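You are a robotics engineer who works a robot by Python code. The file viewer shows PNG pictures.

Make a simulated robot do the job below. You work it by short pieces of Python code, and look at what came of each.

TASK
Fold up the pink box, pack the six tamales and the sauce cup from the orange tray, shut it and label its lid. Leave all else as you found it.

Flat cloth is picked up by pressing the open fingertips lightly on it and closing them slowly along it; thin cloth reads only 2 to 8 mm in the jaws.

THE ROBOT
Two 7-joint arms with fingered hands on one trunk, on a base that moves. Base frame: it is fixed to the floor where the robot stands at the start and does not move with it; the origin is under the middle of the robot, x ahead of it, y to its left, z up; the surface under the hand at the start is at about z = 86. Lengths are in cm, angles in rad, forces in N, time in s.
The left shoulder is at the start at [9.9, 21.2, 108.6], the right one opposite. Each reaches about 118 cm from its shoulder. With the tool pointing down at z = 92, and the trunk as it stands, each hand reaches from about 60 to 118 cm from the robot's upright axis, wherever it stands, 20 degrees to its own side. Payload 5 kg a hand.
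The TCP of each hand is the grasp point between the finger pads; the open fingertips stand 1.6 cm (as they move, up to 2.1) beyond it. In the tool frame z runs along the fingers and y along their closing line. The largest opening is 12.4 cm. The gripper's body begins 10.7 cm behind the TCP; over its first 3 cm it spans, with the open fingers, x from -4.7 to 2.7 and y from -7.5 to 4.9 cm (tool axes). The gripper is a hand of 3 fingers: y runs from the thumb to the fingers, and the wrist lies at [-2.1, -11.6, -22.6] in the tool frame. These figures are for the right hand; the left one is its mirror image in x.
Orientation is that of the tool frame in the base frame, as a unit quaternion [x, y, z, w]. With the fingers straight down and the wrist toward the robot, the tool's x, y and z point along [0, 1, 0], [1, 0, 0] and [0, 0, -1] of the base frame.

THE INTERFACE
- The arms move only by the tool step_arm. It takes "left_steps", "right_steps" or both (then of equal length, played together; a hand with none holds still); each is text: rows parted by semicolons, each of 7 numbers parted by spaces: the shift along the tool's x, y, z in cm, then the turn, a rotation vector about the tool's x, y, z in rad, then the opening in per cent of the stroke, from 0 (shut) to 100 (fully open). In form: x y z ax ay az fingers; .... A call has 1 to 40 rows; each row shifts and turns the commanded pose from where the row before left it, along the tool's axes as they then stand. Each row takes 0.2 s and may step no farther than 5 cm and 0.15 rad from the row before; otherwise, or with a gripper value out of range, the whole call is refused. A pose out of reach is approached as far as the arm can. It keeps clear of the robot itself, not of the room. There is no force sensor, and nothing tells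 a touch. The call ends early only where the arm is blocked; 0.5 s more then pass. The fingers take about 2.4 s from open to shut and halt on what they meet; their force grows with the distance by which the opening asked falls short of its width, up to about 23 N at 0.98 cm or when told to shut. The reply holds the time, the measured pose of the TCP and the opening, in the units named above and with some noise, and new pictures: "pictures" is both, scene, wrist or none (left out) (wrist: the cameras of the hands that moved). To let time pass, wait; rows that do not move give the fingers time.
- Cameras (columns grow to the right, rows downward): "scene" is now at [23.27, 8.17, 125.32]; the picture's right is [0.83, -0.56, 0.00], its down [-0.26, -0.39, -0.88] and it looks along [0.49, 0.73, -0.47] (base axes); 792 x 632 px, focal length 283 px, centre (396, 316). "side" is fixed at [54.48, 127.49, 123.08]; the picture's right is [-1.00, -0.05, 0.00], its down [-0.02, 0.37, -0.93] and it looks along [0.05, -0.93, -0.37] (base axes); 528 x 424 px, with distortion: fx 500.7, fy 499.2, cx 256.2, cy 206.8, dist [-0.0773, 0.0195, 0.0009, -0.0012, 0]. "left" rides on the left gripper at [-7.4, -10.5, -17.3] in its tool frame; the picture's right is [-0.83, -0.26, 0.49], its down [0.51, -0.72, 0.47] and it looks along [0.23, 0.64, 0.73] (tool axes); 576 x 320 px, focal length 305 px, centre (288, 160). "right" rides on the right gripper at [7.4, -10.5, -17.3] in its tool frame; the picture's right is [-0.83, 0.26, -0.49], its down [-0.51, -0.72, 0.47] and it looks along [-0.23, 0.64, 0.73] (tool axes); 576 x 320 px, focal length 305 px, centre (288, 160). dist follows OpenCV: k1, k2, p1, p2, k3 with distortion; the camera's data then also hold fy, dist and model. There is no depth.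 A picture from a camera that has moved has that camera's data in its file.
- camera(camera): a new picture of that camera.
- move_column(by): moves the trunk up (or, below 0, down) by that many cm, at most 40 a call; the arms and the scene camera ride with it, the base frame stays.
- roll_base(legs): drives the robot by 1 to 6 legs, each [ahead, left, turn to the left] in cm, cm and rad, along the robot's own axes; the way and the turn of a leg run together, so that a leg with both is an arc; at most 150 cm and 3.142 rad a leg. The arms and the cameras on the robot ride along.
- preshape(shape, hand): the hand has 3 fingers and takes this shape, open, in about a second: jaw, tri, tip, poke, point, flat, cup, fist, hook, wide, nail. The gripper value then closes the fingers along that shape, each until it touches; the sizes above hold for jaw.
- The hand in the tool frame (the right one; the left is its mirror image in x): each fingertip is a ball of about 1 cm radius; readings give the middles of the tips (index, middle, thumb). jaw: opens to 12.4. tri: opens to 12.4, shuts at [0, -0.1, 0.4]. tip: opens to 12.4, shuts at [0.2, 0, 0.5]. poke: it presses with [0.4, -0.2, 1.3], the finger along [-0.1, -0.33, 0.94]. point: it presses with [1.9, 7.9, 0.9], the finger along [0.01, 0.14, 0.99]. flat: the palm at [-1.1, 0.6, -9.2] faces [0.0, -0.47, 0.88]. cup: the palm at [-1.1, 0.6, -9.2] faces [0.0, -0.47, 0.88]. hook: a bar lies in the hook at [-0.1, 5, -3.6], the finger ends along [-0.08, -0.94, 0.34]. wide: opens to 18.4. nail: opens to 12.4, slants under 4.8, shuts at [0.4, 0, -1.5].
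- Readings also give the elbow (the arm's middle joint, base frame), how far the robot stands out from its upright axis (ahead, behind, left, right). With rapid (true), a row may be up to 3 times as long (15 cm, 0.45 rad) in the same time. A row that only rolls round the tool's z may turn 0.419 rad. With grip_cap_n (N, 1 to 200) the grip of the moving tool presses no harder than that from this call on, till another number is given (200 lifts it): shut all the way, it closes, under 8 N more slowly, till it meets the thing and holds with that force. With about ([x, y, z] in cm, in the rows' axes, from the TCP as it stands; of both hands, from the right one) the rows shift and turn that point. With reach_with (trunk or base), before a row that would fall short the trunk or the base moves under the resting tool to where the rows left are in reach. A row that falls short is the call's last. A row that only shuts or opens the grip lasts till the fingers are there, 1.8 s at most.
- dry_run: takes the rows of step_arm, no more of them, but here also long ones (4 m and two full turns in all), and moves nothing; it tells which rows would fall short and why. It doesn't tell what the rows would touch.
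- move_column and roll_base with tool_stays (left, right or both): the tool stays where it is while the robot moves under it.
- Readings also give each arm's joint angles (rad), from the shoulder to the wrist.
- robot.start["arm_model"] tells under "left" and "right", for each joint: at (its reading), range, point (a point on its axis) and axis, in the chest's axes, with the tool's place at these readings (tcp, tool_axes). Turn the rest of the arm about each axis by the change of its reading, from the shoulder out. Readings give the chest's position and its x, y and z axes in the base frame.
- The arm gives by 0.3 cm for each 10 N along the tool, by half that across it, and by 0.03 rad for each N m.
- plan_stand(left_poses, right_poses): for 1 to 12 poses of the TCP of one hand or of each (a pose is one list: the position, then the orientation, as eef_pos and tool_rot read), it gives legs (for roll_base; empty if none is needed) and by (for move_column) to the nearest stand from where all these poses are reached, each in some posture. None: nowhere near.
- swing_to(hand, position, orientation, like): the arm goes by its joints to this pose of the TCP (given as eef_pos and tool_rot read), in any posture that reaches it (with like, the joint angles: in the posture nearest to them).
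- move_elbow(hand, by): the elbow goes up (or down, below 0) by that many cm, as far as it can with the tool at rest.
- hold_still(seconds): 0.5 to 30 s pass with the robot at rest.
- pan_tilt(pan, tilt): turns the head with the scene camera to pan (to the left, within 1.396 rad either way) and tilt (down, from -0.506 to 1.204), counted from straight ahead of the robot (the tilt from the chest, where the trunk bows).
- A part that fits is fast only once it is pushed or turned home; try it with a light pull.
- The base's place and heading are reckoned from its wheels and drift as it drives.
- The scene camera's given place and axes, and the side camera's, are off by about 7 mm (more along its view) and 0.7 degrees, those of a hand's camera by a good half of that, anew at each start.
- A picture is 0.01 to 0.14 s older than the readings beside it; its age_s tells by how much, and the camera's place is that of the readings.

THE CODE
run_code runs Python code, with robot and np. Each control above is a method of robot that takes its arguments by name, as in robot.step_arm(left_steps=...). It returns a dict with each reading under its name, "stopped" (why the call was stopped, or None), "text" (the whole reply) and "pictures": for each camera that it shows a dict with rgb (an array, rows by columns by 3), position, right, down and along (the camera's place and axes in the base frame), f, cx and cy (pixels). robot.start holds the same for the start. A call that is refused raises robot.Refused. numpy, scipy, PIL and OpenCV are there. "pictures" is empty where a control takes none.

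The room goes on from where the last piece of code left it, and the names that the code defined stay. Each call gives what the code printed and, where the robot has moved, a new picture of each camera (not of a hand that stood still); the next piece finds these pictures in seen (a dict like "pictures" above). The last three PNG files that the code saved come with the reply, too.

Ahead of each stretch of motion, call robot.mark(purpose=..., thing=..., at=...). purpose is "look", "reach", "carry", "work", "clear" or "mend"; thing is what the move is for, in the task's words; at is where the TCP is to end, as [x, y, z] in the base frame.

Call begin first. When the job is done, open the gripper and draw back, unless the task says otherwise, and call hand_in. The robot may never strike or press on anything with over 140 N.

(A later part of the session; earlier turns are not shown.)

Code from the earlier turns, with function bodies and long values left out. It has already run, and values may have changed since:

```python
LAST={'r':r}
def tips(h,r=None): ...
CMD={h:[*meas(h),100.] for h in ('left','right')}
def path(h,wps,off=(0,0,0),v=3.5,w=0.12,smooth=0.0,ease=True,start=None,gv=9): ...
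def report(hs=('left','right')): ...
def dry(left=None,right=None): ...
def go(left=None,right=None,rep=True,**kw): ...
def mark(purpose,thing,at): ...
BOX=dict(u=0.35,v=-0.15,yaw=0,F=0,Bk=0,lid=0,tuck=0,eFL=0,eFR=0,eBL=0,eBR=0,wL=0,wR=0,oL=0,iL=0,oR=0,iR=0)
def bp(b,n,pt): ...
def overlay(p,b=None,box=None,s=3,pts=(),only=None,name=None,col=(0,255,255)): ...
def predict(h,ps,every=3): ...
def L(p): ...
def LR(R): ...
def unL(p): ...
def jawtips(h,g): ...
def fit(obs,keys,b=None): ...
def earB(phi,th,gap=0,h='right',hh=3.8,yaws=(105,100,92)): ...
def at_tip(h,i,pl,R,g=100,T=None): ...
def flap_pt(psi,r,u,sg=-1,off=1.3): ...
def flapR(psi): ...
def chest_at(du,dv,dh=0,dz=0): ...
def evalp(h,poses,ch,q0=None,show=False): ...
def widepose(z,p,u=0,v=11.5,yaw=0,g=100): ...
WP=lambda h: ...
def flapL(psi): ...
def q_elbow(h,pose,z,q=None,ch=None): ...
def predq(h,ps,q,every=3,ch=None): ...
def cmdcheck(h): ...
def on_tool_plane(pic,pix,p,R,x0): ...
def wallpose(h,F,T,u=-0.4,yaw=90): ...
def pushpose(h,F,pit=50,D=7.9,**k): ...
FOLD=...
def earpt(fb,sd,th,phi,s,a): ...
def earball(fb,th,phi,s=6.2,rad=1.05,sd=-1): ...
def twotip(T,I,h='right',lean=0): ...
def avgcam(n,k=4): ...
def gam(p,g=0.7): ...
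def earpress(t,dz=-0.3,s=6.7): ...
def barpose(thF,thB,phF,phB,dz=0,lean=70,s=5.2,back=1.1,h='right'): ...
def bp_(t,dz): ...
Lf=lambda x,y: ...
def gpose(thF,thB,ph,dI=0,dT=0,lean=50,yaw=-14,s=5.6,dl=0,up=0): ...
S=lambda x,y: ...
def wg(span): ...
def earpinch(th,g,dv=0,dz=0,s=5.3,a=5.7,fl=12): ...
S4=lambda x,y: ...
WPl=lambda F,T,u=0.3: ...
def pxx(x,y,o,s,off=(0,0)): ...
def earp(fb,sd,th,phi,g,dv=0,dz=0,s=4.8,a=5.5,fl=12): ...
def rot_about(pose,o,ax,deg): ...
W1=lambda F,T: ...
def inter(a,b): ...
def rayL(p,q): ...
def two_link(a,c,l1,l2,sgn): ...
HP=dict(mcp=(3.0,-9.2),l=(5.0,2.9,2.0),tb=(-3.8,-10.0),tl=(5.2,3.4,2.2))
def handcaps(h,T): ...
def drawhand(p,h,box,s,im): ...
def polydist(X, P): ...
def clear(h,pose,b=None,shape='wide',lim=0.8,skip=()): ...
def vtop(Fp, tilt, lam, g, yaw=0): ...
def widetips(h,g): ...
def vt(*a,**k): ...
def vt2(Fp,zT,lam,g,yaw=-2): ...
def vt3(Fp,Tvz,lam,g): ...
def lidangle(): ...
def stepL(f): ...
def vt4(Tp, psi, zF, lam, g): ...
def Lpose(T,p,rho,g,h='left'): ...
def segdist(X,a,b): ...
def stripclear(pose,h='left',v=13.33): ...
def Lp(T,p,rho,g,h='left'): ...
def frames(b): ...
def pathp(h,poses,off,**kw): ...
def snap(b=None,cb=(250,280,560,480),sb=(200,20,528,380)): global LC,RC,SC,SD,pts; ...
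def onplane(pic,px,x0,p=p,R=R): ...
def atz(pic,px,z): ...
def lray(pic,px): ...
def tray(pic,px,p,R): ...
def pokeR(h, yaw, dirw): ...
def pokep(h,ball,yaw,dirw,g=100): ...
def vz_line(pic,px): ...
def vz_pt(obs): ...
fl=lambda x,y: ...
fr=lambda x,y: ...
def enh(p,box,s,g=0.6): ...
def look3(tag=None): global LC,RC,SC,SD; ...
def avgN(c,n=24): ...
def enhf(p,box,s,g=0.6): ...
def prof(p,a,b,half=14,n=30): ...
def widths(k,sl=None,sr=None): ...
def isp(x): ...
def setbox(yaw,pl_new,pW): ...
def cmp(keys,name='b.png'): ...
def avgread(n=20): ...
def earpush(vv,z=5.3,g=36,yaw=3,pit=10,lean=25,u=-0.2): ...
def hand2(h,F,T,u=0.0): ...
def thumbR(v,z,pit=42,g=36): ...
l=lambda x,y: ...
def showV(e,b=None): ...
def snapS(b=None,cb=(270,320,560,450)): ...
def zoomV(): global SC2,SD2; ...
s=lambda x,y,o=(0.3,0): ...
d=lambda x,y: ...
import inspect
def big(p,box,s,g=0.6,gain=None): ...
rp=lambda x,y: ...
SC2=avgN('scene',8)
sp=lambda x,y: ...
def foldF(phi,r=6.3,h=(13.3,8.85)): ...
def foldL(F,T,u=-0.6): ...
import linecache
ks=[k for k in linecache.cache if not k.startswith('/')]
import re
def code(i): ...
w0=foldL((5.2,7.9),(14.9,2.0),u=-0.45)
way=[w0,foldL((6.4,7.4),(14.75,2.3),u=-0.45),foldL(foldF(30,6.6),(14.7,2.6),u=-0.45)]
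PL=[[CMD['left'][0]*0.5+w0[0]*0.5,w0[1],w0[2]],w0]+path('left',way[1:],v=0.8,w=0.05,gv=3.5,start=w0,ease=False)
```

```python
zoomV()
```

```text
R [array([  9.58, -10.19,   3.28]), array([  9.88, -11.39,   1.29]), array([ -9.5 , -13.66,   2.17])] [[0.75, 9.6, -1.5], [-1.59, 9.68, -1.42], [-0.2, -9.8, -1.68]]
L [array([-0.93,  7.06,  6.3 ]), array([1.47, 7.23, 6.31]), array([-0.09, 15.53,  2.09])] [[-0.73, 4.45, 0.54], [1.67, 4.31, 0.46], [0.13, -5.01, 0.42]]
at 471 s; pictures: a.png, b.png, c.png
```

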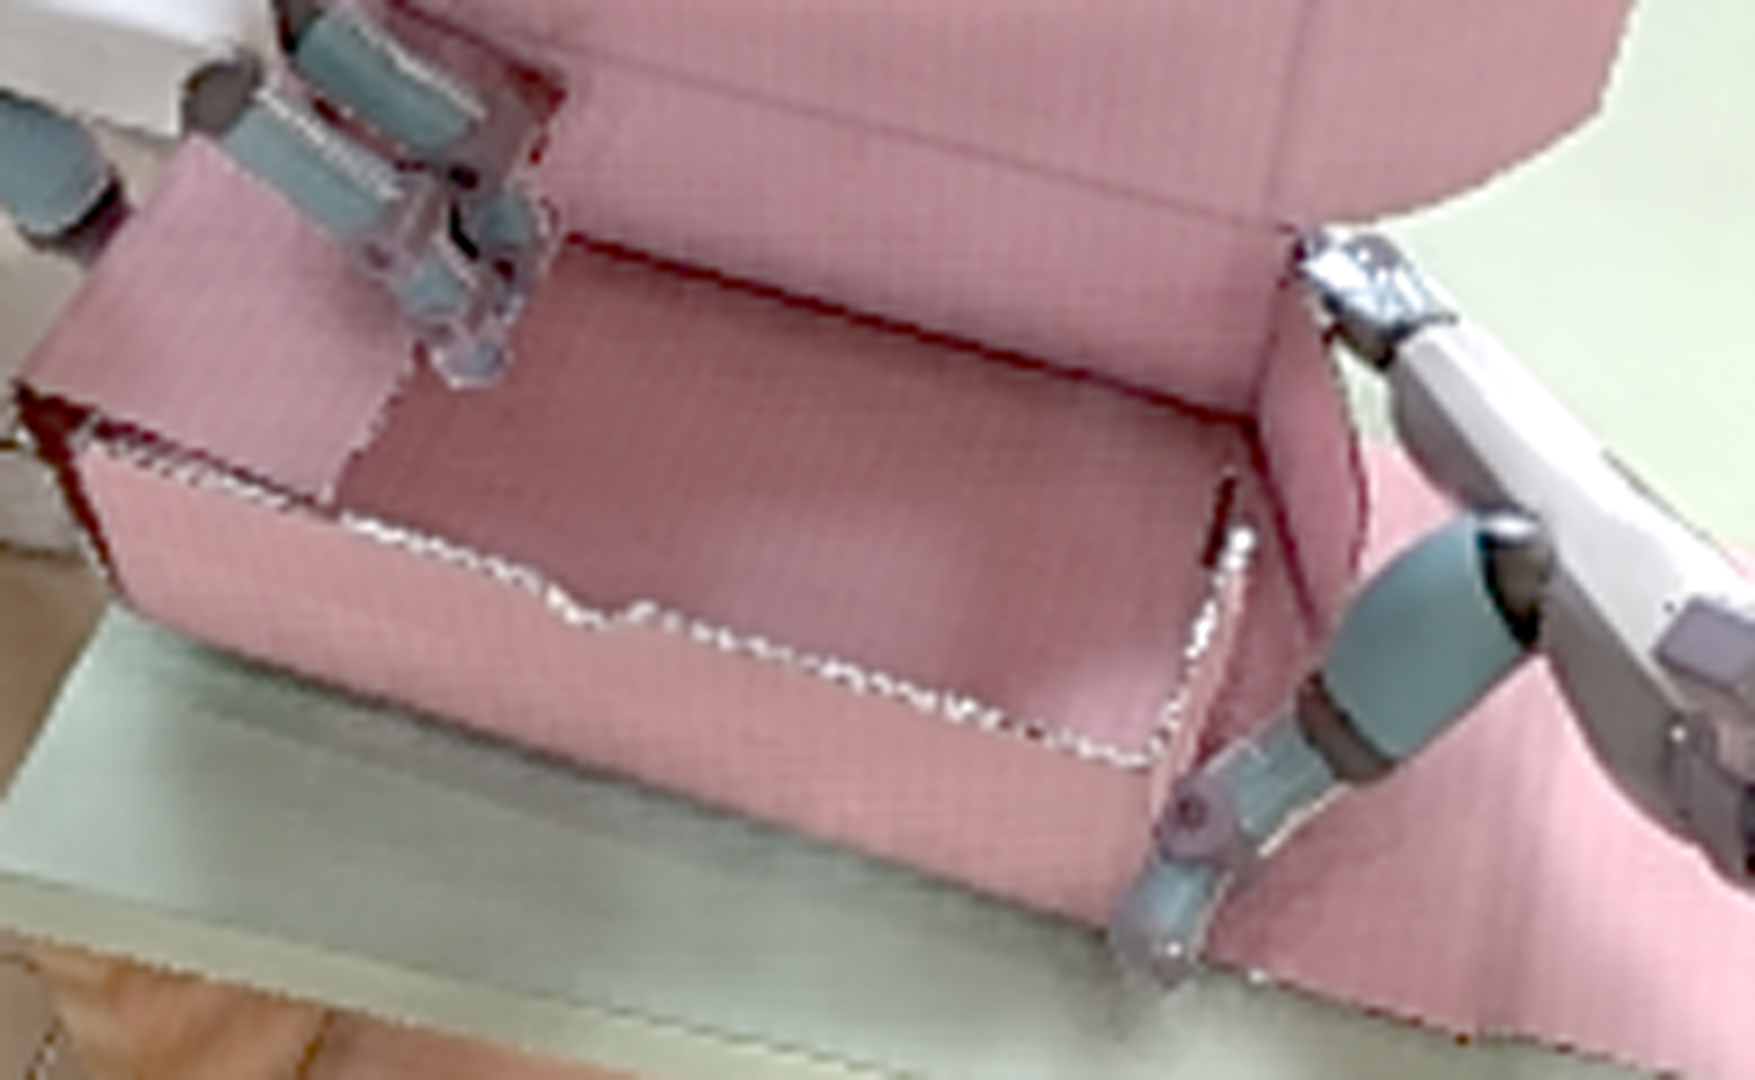

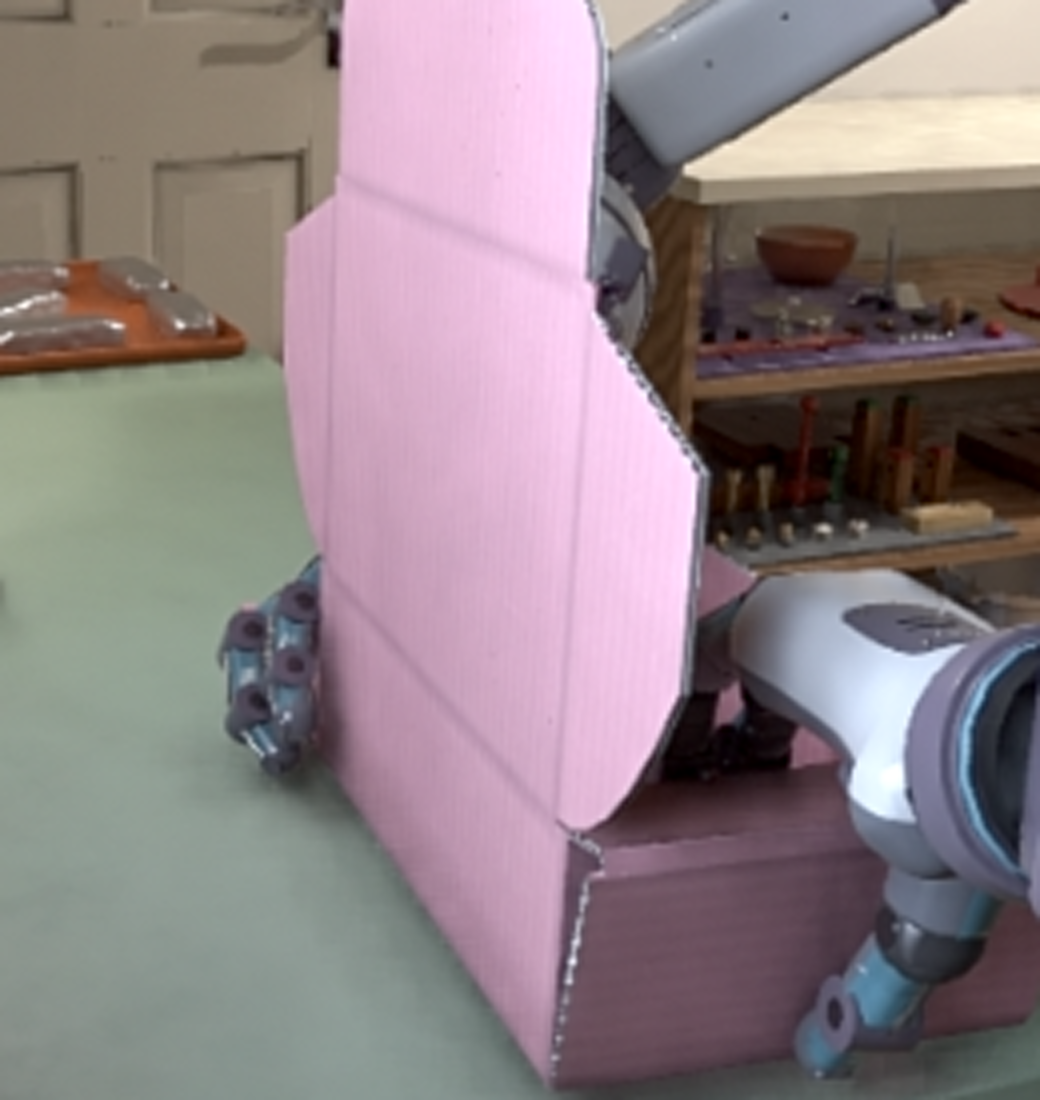

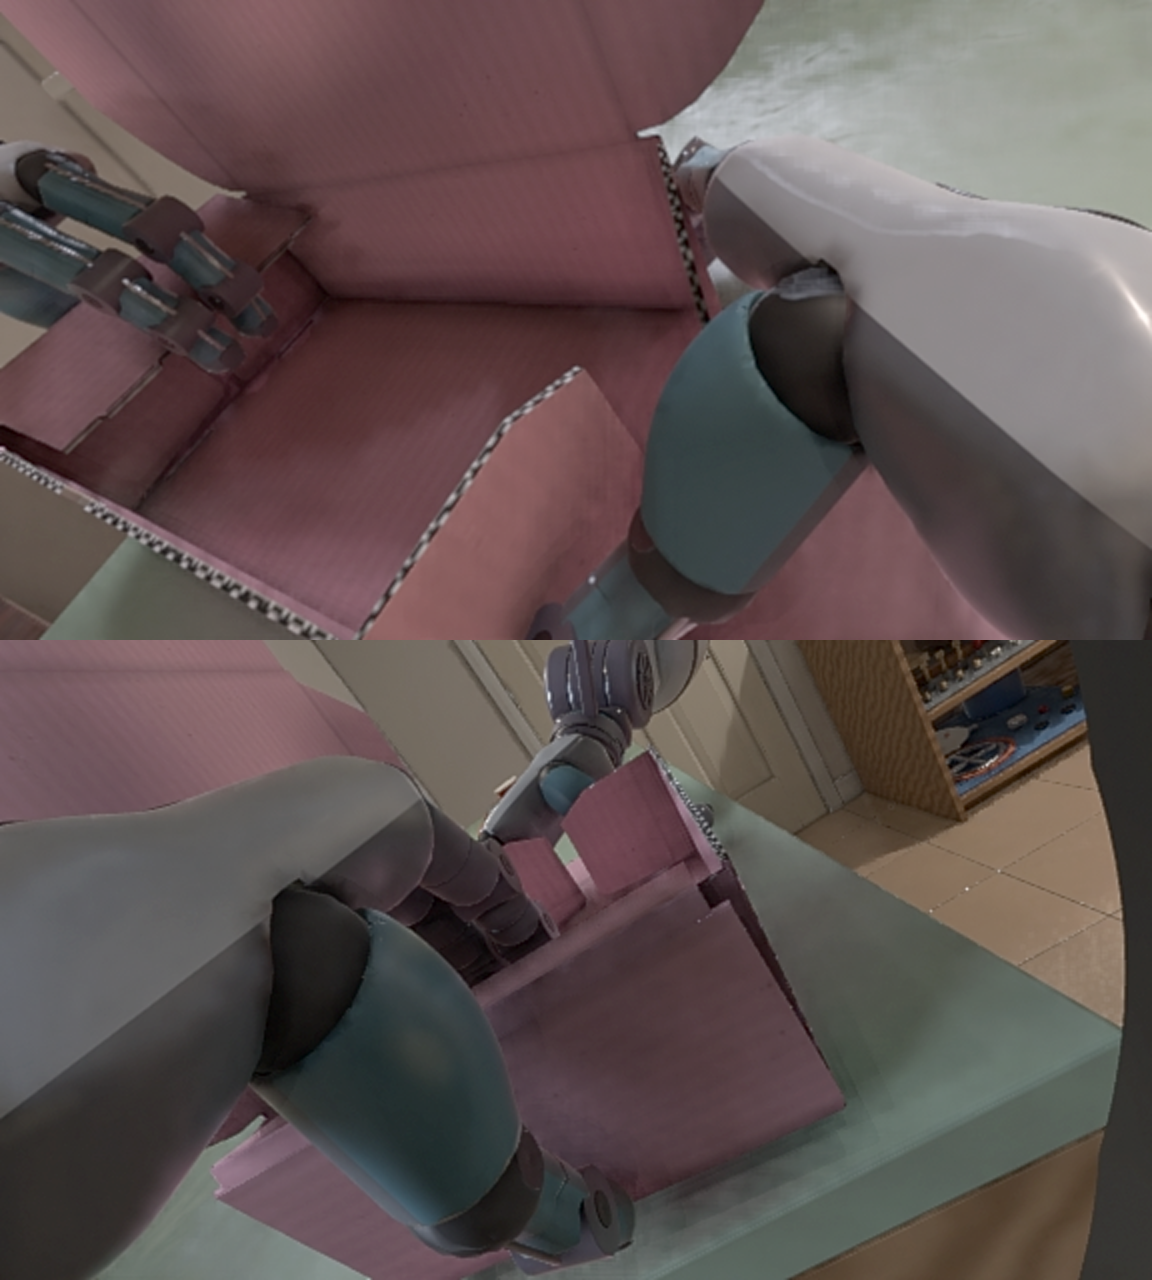

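```python
RC=avgcam('right');LC=avgcam('left')
sp=lambda x,y:pxx(x,y,(295,325),9,(1.0,0.2));rp=lambda x,y:pxx(x,y,(0,0),2,(-1.5,-4));lp=lambda x,y:pxx(x,y-640,(0,0),2,(-9,-10))
obs=[(SC2,('floor',(8.05,-13.45,0.15)),pxx(1250,422,(295,325),9,(0.3,0))),(SC2,('floor',(-8.35,13.6,-0.15)),sp(118,598)),
 (SC2,('F',(-8.3,-13.45)),pxx(1150,762,(295,325),9,(0.3,0))),(SC2,('F',(-8.3,13.45)),sp(75,432)),(SC2,('F',(-7.3,0)),sp(590,622)),(SC2,('Bk',(8.3,-13.45)),pxx(1300,235,(295,325),9,(0.3,0))),
 (SC2,('iL',(7.6,8.15)),sp(565,85)),(SC2,('iL',(-7.9,0)),sp(22,385)),(RC,('iL',(-7.6,8.15)),rp(65,450)),(RC,('iL',(7.6,8.15)),rp(318,207)),(RC,('floor',(8.05,13.3,0.15)),rp(327,297)),
 (LC,('oL',(-8.2,8.3)),lp(728,900)),(LC,('oL',(-8.2,0)),lp(845,1103)),(LC,('oL',(8.2,8.3)),lp(215,1190))]
r1=fit(obs,['u','v','yaw','F','Bk','oL','iL','roll','z'],dict(BOX,oL=80,iL=110))
b1=dict(BOX,**r1)
for n,pt in (('iL',(0,8.15)),('iL',(0,0)),('oL',(0,8.3)),('oL',(0,0))): print(n,pt,unL(bp(b1,n,pt)).round(2))
pts=list(tips('right'))+list(tips('left'))
overlay(SC2,b1,(290,320,470,445),9,pts,name='a.png',only=['floor','F','Bk','oL','iL'])
overlay(RC,b1,(0,70,260,320),5,pts,name='b.png',only=['floor','F','Bk','oL','iL'])
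```

```text
{'u': -1.4, 'v': 12.7, 'yaw': -2.3, 'F': 87.2, 'Bk': 90.6, 'oL': 79.1, 'iL': 113.7, 'roll': 3.2, 'z': 0.1} res 4.1
iL (0, 8.15) [0.22 7.2  7.59]
iL (0, 0) [ 0.3  15.03  9.84]
oL (0, 8.3) [ 0.31 15.67  9.28]
oL (0, 0) [ 0.3  14.56  1.06]
at 471 s; pictures: a.png, b.png
```

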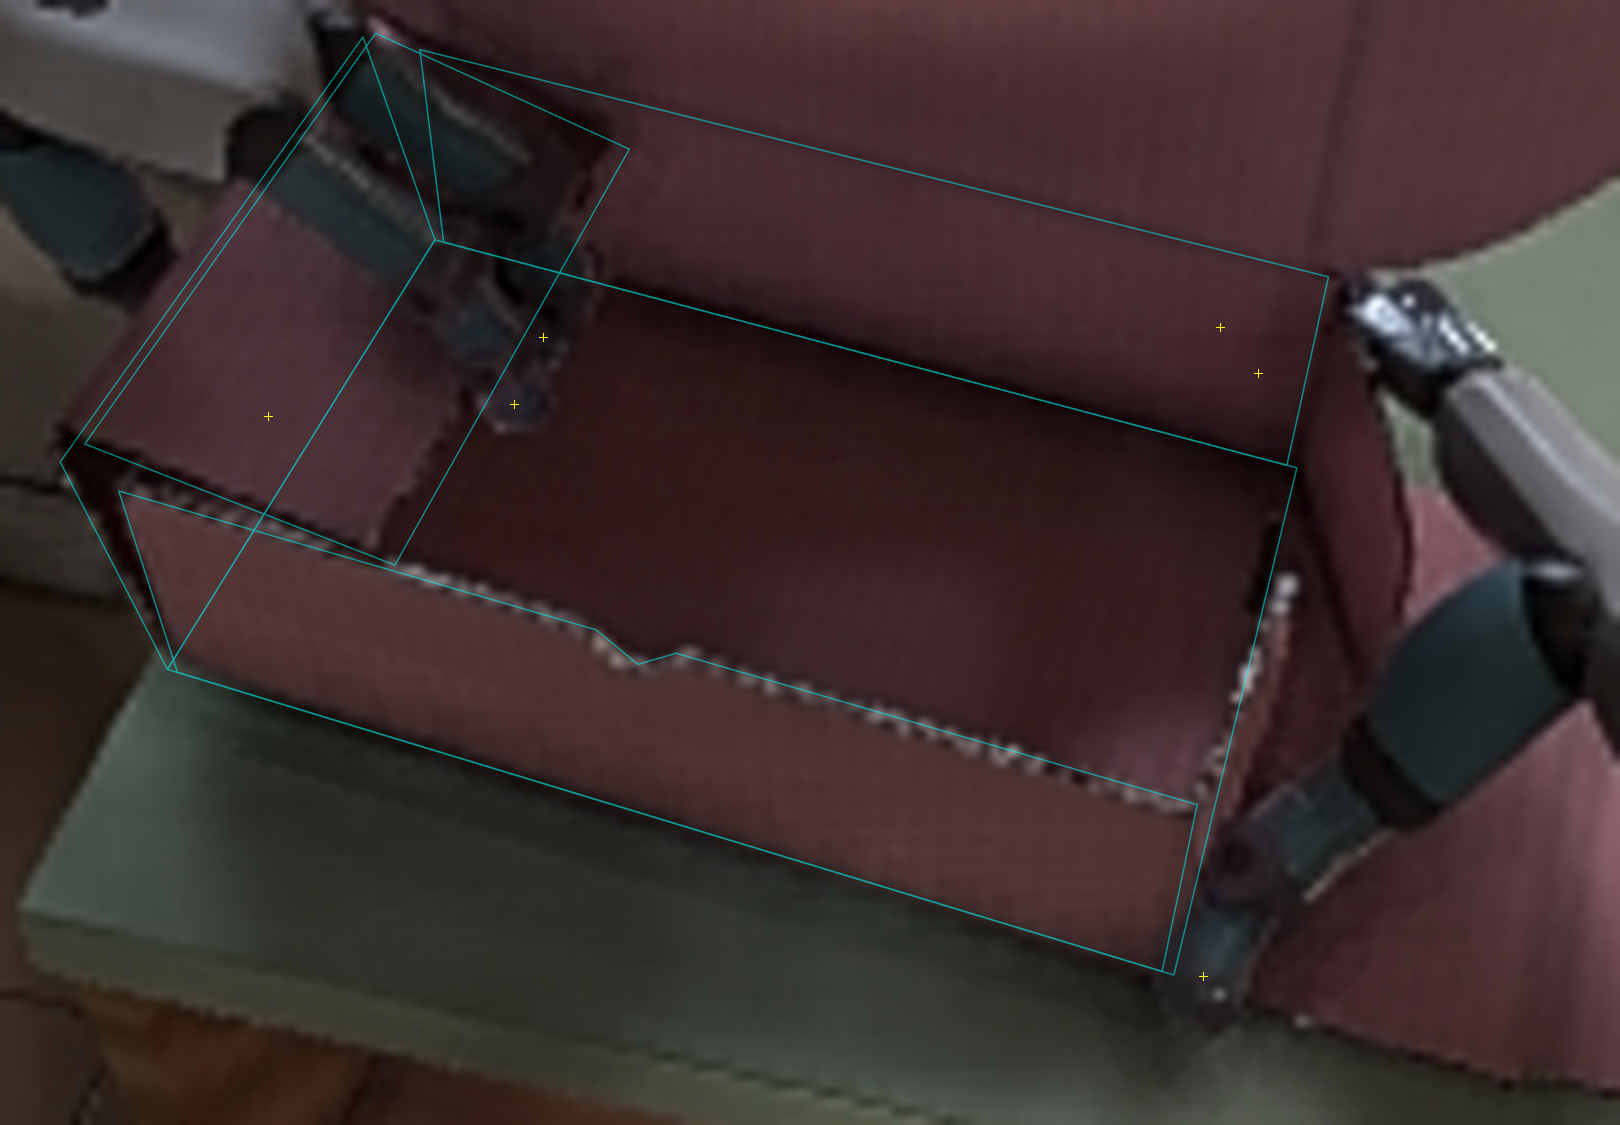

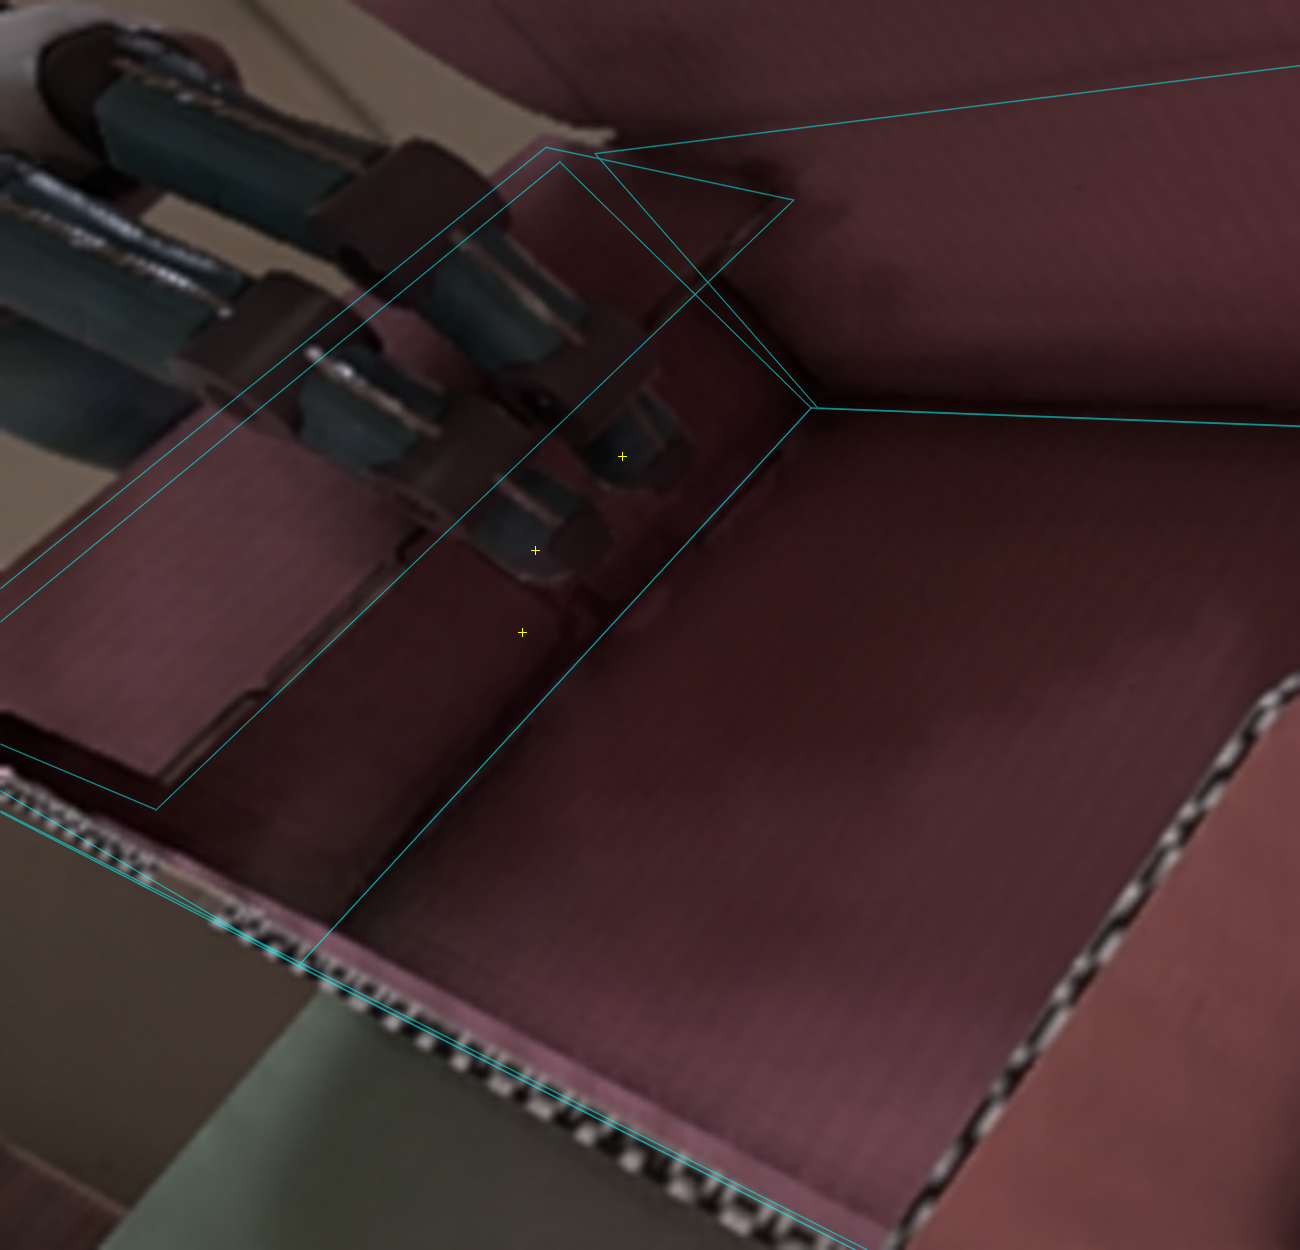

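```python
BOX.update(u=-1.4,v=12.68,yaw=-2.3,F=88,Bk=91,oL=90,iL=100,roll=0,z=0)
print(HP)
from scipy.optimize import brentq
def prof(g):
    return [(a[1:].round(1).tolist(),c[1:].round(1).tolist(),r,n) for a,c,r,n in handcaps('left',jawtips('left',g))]
print(prof(100)[3:9]);print(prof(55)[3:9])
def thumbgap(P,b=BOX):
    c=clear('left',P,b,shape='jaw',lim=5);return {k:v for k,v in c.items() if k.startswith('th') and k.endswith('-oL')}
def seat(zT,pit,g,pen=0.35,u=-0.3,roll=0):
    # thumb ball height zT; v so that the thumb just leans on the upright wall
    v=20.
    for _ in range(40):
        P=Lp((u,v,zT),pit,roll,g);d=min(list(thumbgap(P).values())+[4.])-0.15+pen
        if abs(d)<0.02: break
        v-=0.8*d
    return P,v
for zT,pit,g in ((2.0,27,100),(2.0,18,100),(1.9,8,100),(1.8,-2,100),(3.2,-8,100),(4.6,-14,100),(4.6,-14,90),(4.7,0,90),(4.8,12,90),(4.6,25,85),(4.5,38,60)):
    P,v=seat(zT,pit,g);c=clear('left',P,BOX,shape='jaw',lim=0.6)
    print(zT,pit,g,'T v',round(v,2),'F',unL(P[0]+P[1]@jawtips('left',g)[0]).round(1),c)
print([unL(t).round(2) for t in tips('left')],unL(CMD['left'][0]+CMD['left'][1]@jawtips('left',CMD['left'][2])[2]).round(2))
```

```text
{'mcp': (4.6, -8.8), 'l': (5.6, 3.0, 2.2), 'tb': (-3.8, -10.0), 'tl': (5.2, 3.4, 2.2)}
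[([4.6, -8.8], [8.3, -4.6], 1.15, 'f1'), ([8.3, -4.6], [7.7, -1.6], 1.1, 'f1'), ([7.7, -1.6], [7.2, 0.5], 1.0, 'f1'), ([-3.8, -10.0], [-5.7, -5.1], 1.7, 'th0'), ([-5.7, -5.1], [-6.8, -1.8], 1.2, 'th1'), ([-6.8, -1.8], [-7.2, 0.4], 1.0, 'th2')]
[([4.6, -8.8], [7.2, -3.8], 1.15, 'f1'), ([7.2, -3.8], [5.4, -1.4], 1.1, 'f1'), ([5.4, -1.4], [4.4, 0.5], 1.0, 'f1'), ([-3.8, -10.0], [-5.5, -5.1], 1.7, 'th0'), ([-5.5, -5.1], [-4.9, -1.8], 1.2, 'th1'), ([-4.9, -1.8], [-4.5, 0.4], 1.0, 'th2')]
2.0 27 100 T v 14.7 F [-1.1  1.8  8.4] {'th0-eFL': 0.52, 'th0-oL': 0.22, 'th0-sL': 0.36, 'th1-eBL': 0.56, 'th1-eFL': 0.43, 'th1-oL': 0.23, 'th2-eBL': 0.25, 'th2-eFL': 0.01, 'th2-oL': -0.19}
2.0 18 100 T v 15.22 F [-1.1  1.5  6.4] {'th0-eBL': 0.47, 'th0-eFL': 0.21, 'th0-oL': -0.19, 'th0-sL': -0.15, 'th0-iL': 0.55, 'th1-eFL': 0.58, 'th1-oL': 0.34, 'th1-sL': 0.57, 'th2-eFL': 0.52, 'th2-oL': 0.33}
1.9 8 100 T v 16.42 F [-1.1  2.1  3.8] {'th0-eBL': 0.55, 'th0-eFL': 0.33, 'th0-oL': -0.19, 'th0-sL': -0.18, 'th0-iL': 0.44, 'th1-oL': 0.53}
1.8 -2 100 T v 17.8 F [-1.1  3.4  1.2] {'f0-iL': 0.2, 'f0-floor': -0.09, 'f0-table': 0.2, 'f1-iL': 0.2, 'f1-floor': -0.09, 'f1-table': 0.2, 'th0-eFL': 0.57, 'th0-oL': -0.19, 'th0-sL': -0.18, 'th0-iL': 0.29}
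3.2 -8 100 T v 17.94 F [-1.1  3.7  1.1] {'f0-iL': 0.57, 'f0-floor': -0.19, 'f0-table': 0.1, 'f1-iL': 0.57, 'f1-floor': -0.19, 'f1-table': 0.1, 'th0-oL': -0.2, 'th0-sL': -0.21, 'th0-iL': 0.18, 'th1-oL': 0.5, 'th1-sL': 0.55}
4.6 -14 100 T v 17.76 F [-1.1  3.8  1. ] {'f0-floor': -0.27, 'f0-table': 0.02, 'f1-floor': -0.27, 'f1-table': 0.02, 'th0-oL': -0.19, 'th0-sL': -0.23, 'th0-iL': 0.05, 'th1-oL': 0.26, 'th1-sL': 0.24}
4.6 -14 90 T v 17.33 F [-1.1  4.6  1.3] {'f0-floor': 0.03, 'f0-table': 0.32, 'f1-floor': 0.03, 'f1-table': 0.32, 'th0-oL': -0.19, 'th0-sL': -0.24, 'th0-iL': 0.06, 'th1-oL': 0.23, 'th1-sL': 0.21}
4.7 0 90 T v 15.62 F [-1.1  2.4  4.6] {'th0-oL': 0.1, 'th0-sL': -0.09, 'th0-iL': 0.0, 'th1-eFL': 0.44, 'th1-oL': -0.19, 'th1-sL': -0.17, 'th1-iL': 0.39, 'th2-oL': 0.52}
4.8 12 90 T v 14.78 F [-1.1  1.9  7.4] {'th0-oL': 0.43, 'th0-sL': 0.29, 'th0-iL': 0.4, 'th1-eBL': 0.32, 'th1-eFL': 0.17, 'th1-oL': -0.19, 'th1-sL': -0.14, 'th1-iL': 0.55, 'th2-eBL': 0.28, 'th2-eFL': 0.11, 'th2-oL': -0.11}
4.6 25 85 T v 14.7 F [-1.1  3.3  9.8] {'th1-oL': 0.44, 'th2-eBL': 0.22, 'th2-eFL': 0.04, 'th2-oL': -0.19}
4.5 38 60 T v 14.7 F [-1.1  7.2 10.3] {'th2-eBL': 0.22, 'th2-eFL': 0.04, 'th2-oL': -0.19}
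[array([-1.18,  6.24,  6.3 ]), array([1.22, 6.44, 6.31]), array([-0.43, 14.72,  2.09])] [-0.78 13.89  2.6 ]
at 471 s; pictures: none, as the robot has not moved
```

```python
RO=4
def onfloor(pit,zf=0.95,g=100):
    D=2.1+12.3*g/100;return seat(zf-D*np.sin(np.radians(pit))+0.12,pit,g,u=-0.5,roll=RO)
Wp=[Lp((-0.7,14.35,2.3),22,1,82),seat(1.95,10,100,u=-0.6,roll=3)[0]]+[onfloor(p)[0] for p in (-2,-9,-16,-23)]
E=L(np.array([0,13.8,8.45]));ax=LR(np.eye(3))[:,0]
for P in Wp: print([unL(P[0]+P[1]@t).round(1).tolist() for t in jawtips('left',P[2])],{k:v for k,v in clear('left',P,BOX,shape='jaw',lim=0.9).items() if not k.startswith('th')})
for a in (-12,-24,-30):
    P=rot_about(Wp[-1],E,ax,a);print(a,[unL(P[0]+P[1]@t).round(1).tolist() for t in jawtips('left',100)],thumbgap(P))
PL=path('left',Wp,v=1.3,w=0.08,gv=6,smooth=0)
print(len(PL));dry(left=PL);predict('left',PL,3)
```

```text
[[-1.6, 3.0, 6.8], [0.8, 3.0, 6.8], [-0.7, 14.3, 2.3]] {}
[[-1.5, 2.0, 4.3], [0.8, 2.0, 4.4], [-0.6, 16.2, 1.9]] {}
[[-1.3, 3.5, 0.9], [1.1, 3.5, 1.1], [-0.5, 17.9, 1.6]] {'f0-iL': -0.06, 'f0-floor': -0.38, 'f0-table': -0.09, 'f1-iL': 0.03, 'f1-floor': -0.21, 'f1-table': 0.08}
[[-1.2, 3.8, 0.9], [1.2, 3.8, 1.1], [-0.5, 18.0, 3.3]] {'f0-iL': 0.49, 'f0-floor': -0.37, 'f0-table': -0.08, 'f1-iL': 0.57, 'f1-floor': -0.2, 'f1-table': 0.09}
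[[-1.0, 3.5, 0.9], [1.3, 3.5, 1.1], [-0.5, 17.3, 5.0]] {'f0-floor': -0.36, 'f0-table': -0.07, 'f1-floor': -0.2, 'f1-table': 0.09}
[[-0.9, 3.2, 0.9], [1.4, 3.2, 1.1], [-0.5, 16.4, 6.7]] {'f0-floor': -0.36, 'f0-table': -0.07, 'f1-floor': -0.19, 'f1-table': 0.1}
-12 [[-0.9, 1.8, 3.3], [1.4, 1.9, 3.5], [-0.5, 16.0, 6.2]] {'th0-oL': 1.19, 'th1-oL': -0.2, 'th2-oL': 0.27}
-24 [[-0.9, 1.0, 5.9], [1.4, 1.1, 6.1], [-0.5, 15.5, 5.8]] {'th0-oL': 1.21, 'th1-oL': -0.21, 'th2-oL': 0.19}
-30 [[-0.9, 0.8, 7.3], [1.4, 0.9, 7.4], [-0.5, 15.2, 5.6]] {'th0-oL': 1.2, 'th1-oL': -0.22, 'th2-oL': 0.14}
18
left 18 every row is in reach
left fingertips at the last pose, as now bent (base frame): [[41.4, 64.8, 88.1], [43.5, 65.7, 88.4], [39.5, 73.1, 91.8]]
0 [-1.7 22.8  5. ] [ 0.73  0.73 -0.13  1.64  1.87 -1.59 -1.26] e 0.00 m 0.42 bulb,elb,wr [-12.  45.  16.] [-42.  47.  10.] [ 1. 43. 20.]
3 [-1.8 22.1  5. ] [ 0.74  0.74 -0.15  1.67  1.84 -1.58 -1.24] e 0.00 m 0.43 bulb,elb,wr [-12.  44.  17.] [-42.  47.  10.] [ 1. 42. 21.]
6 [-1.8 21.6  4.6] [ 0.75  0.76 -0.19  1.72  1.76 -1.57 -1.21] e 0.00 m 0.44 bulb,elb,wr [-12.  43.  18.] [-41.  48.  11.] [ 1. 40. 22.]
9 [-1.7 22.2  3.1] [ 0.78  0.79 -0.27  1.79  1.59 -1.56 -1.15] e 0.00 m 0.45 bulb,elb,wr [-13.  41.  20.] [-41.  49.  12.] [-0. 36. 24.]
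12 [-1.4 23.4  2.2] [ 0.83  0.82 -0.36  1.85  1.41 -1.59 -1.07] e 0.00 m 0.42 bulb,elb,wr [-12.  39.  21.] [-40.  50.  13.] [-1. 33. 26.]
15 [-1.4 22.7  3.7] [ 0.94  0.8  -0.48  1.92  1.23 -1.7  -0.93] e 0.00 m 0.31 bulb,elb,wr [-11.  34.  24.] [-36.  49.  15.] [-1. 26. 29.]
17 [-1.3 22.2  4.2] [ 0.98  0.79 -0.53  1.93  1.17 -1.75 -0.89] e 0.00 m 0.26 bulb,elb,wr [-11.  32.  24.] [-35.  48.  15.] [-1. 24. 30.]
at 471 s; pictures: scene, side
```

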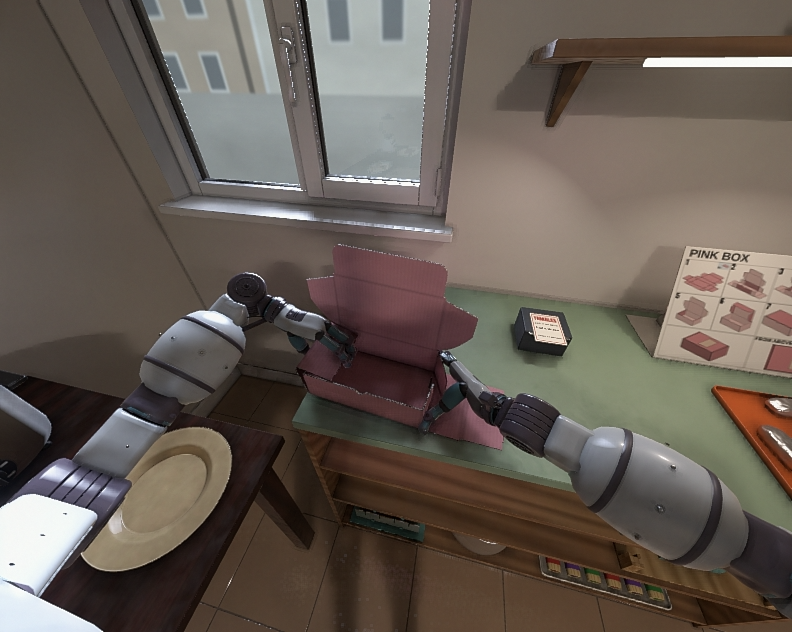

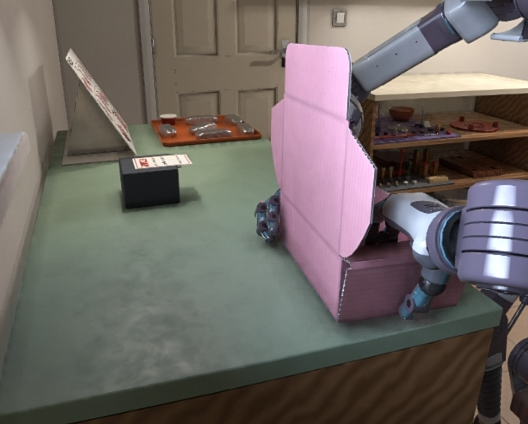

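```python
Wp=[Wp[0],Wp[1]]+[onfloor(p,zf=1.05)[0] for p in (-2,-9,-16,-23)]
PL=path('left',Wp[:3],v=1.2,w=0.07,gv=6)
mark('mend','pink box: left thumb higher on the outer wall',Wp[-1][0])
go(left=PL);report(('right',))
zoomV()
```

```text
left tcp [-1.4  23.41  1.96] err [0.08 0.12 0.14] rot err [-0.25  0.05 -0.22] w 11.31 elbow [-40.  50.  13.] q [ 0.81  0.82 -0.33  1.83  1.47 -1.57 -1.11]
   tips [[-2.57, 16.32, 1.29], [-0.08, 16.12, 1.48], [-1.31, 30.11, 1.92]]
right tcp [-2.08  1.24  1.5 ] err [ 0.03 -0.08 -0.04] rot err [0.22 0.16 0.39] w 17.28 elbow [-33. -59.  16.] q [ 1.11  0.79 -1.24  2.02  0.51 -0.44  1.63]
   tips [[7.32, 1.69, 3.12], [7.57, 0.47, 1.07], [-11.34, -1.03, 2.04]]
R [array([  9.15, -10.63,   3.12]), array([  9.45, -11.84,   1.07]), array([ -9.38, -14.1 ,   2.04])] [[0.82, 9.42, -1.33], [-1.57, 9.48, -1.22], [-0.04, -9.45, -1.39]]
L [array([-1.32,  3.59,  1.29]), array([1.18, 3.49, 1.48]), array([-0.61, 17.42,  1.92])] [[-0.9, 7.15, 0.39], [1.6, 7.24, 0.37], [-0.2, -6.7, 0.23]]
at 477 s; pictures: scene, right, left, side, a.png, b.png, c.png
```

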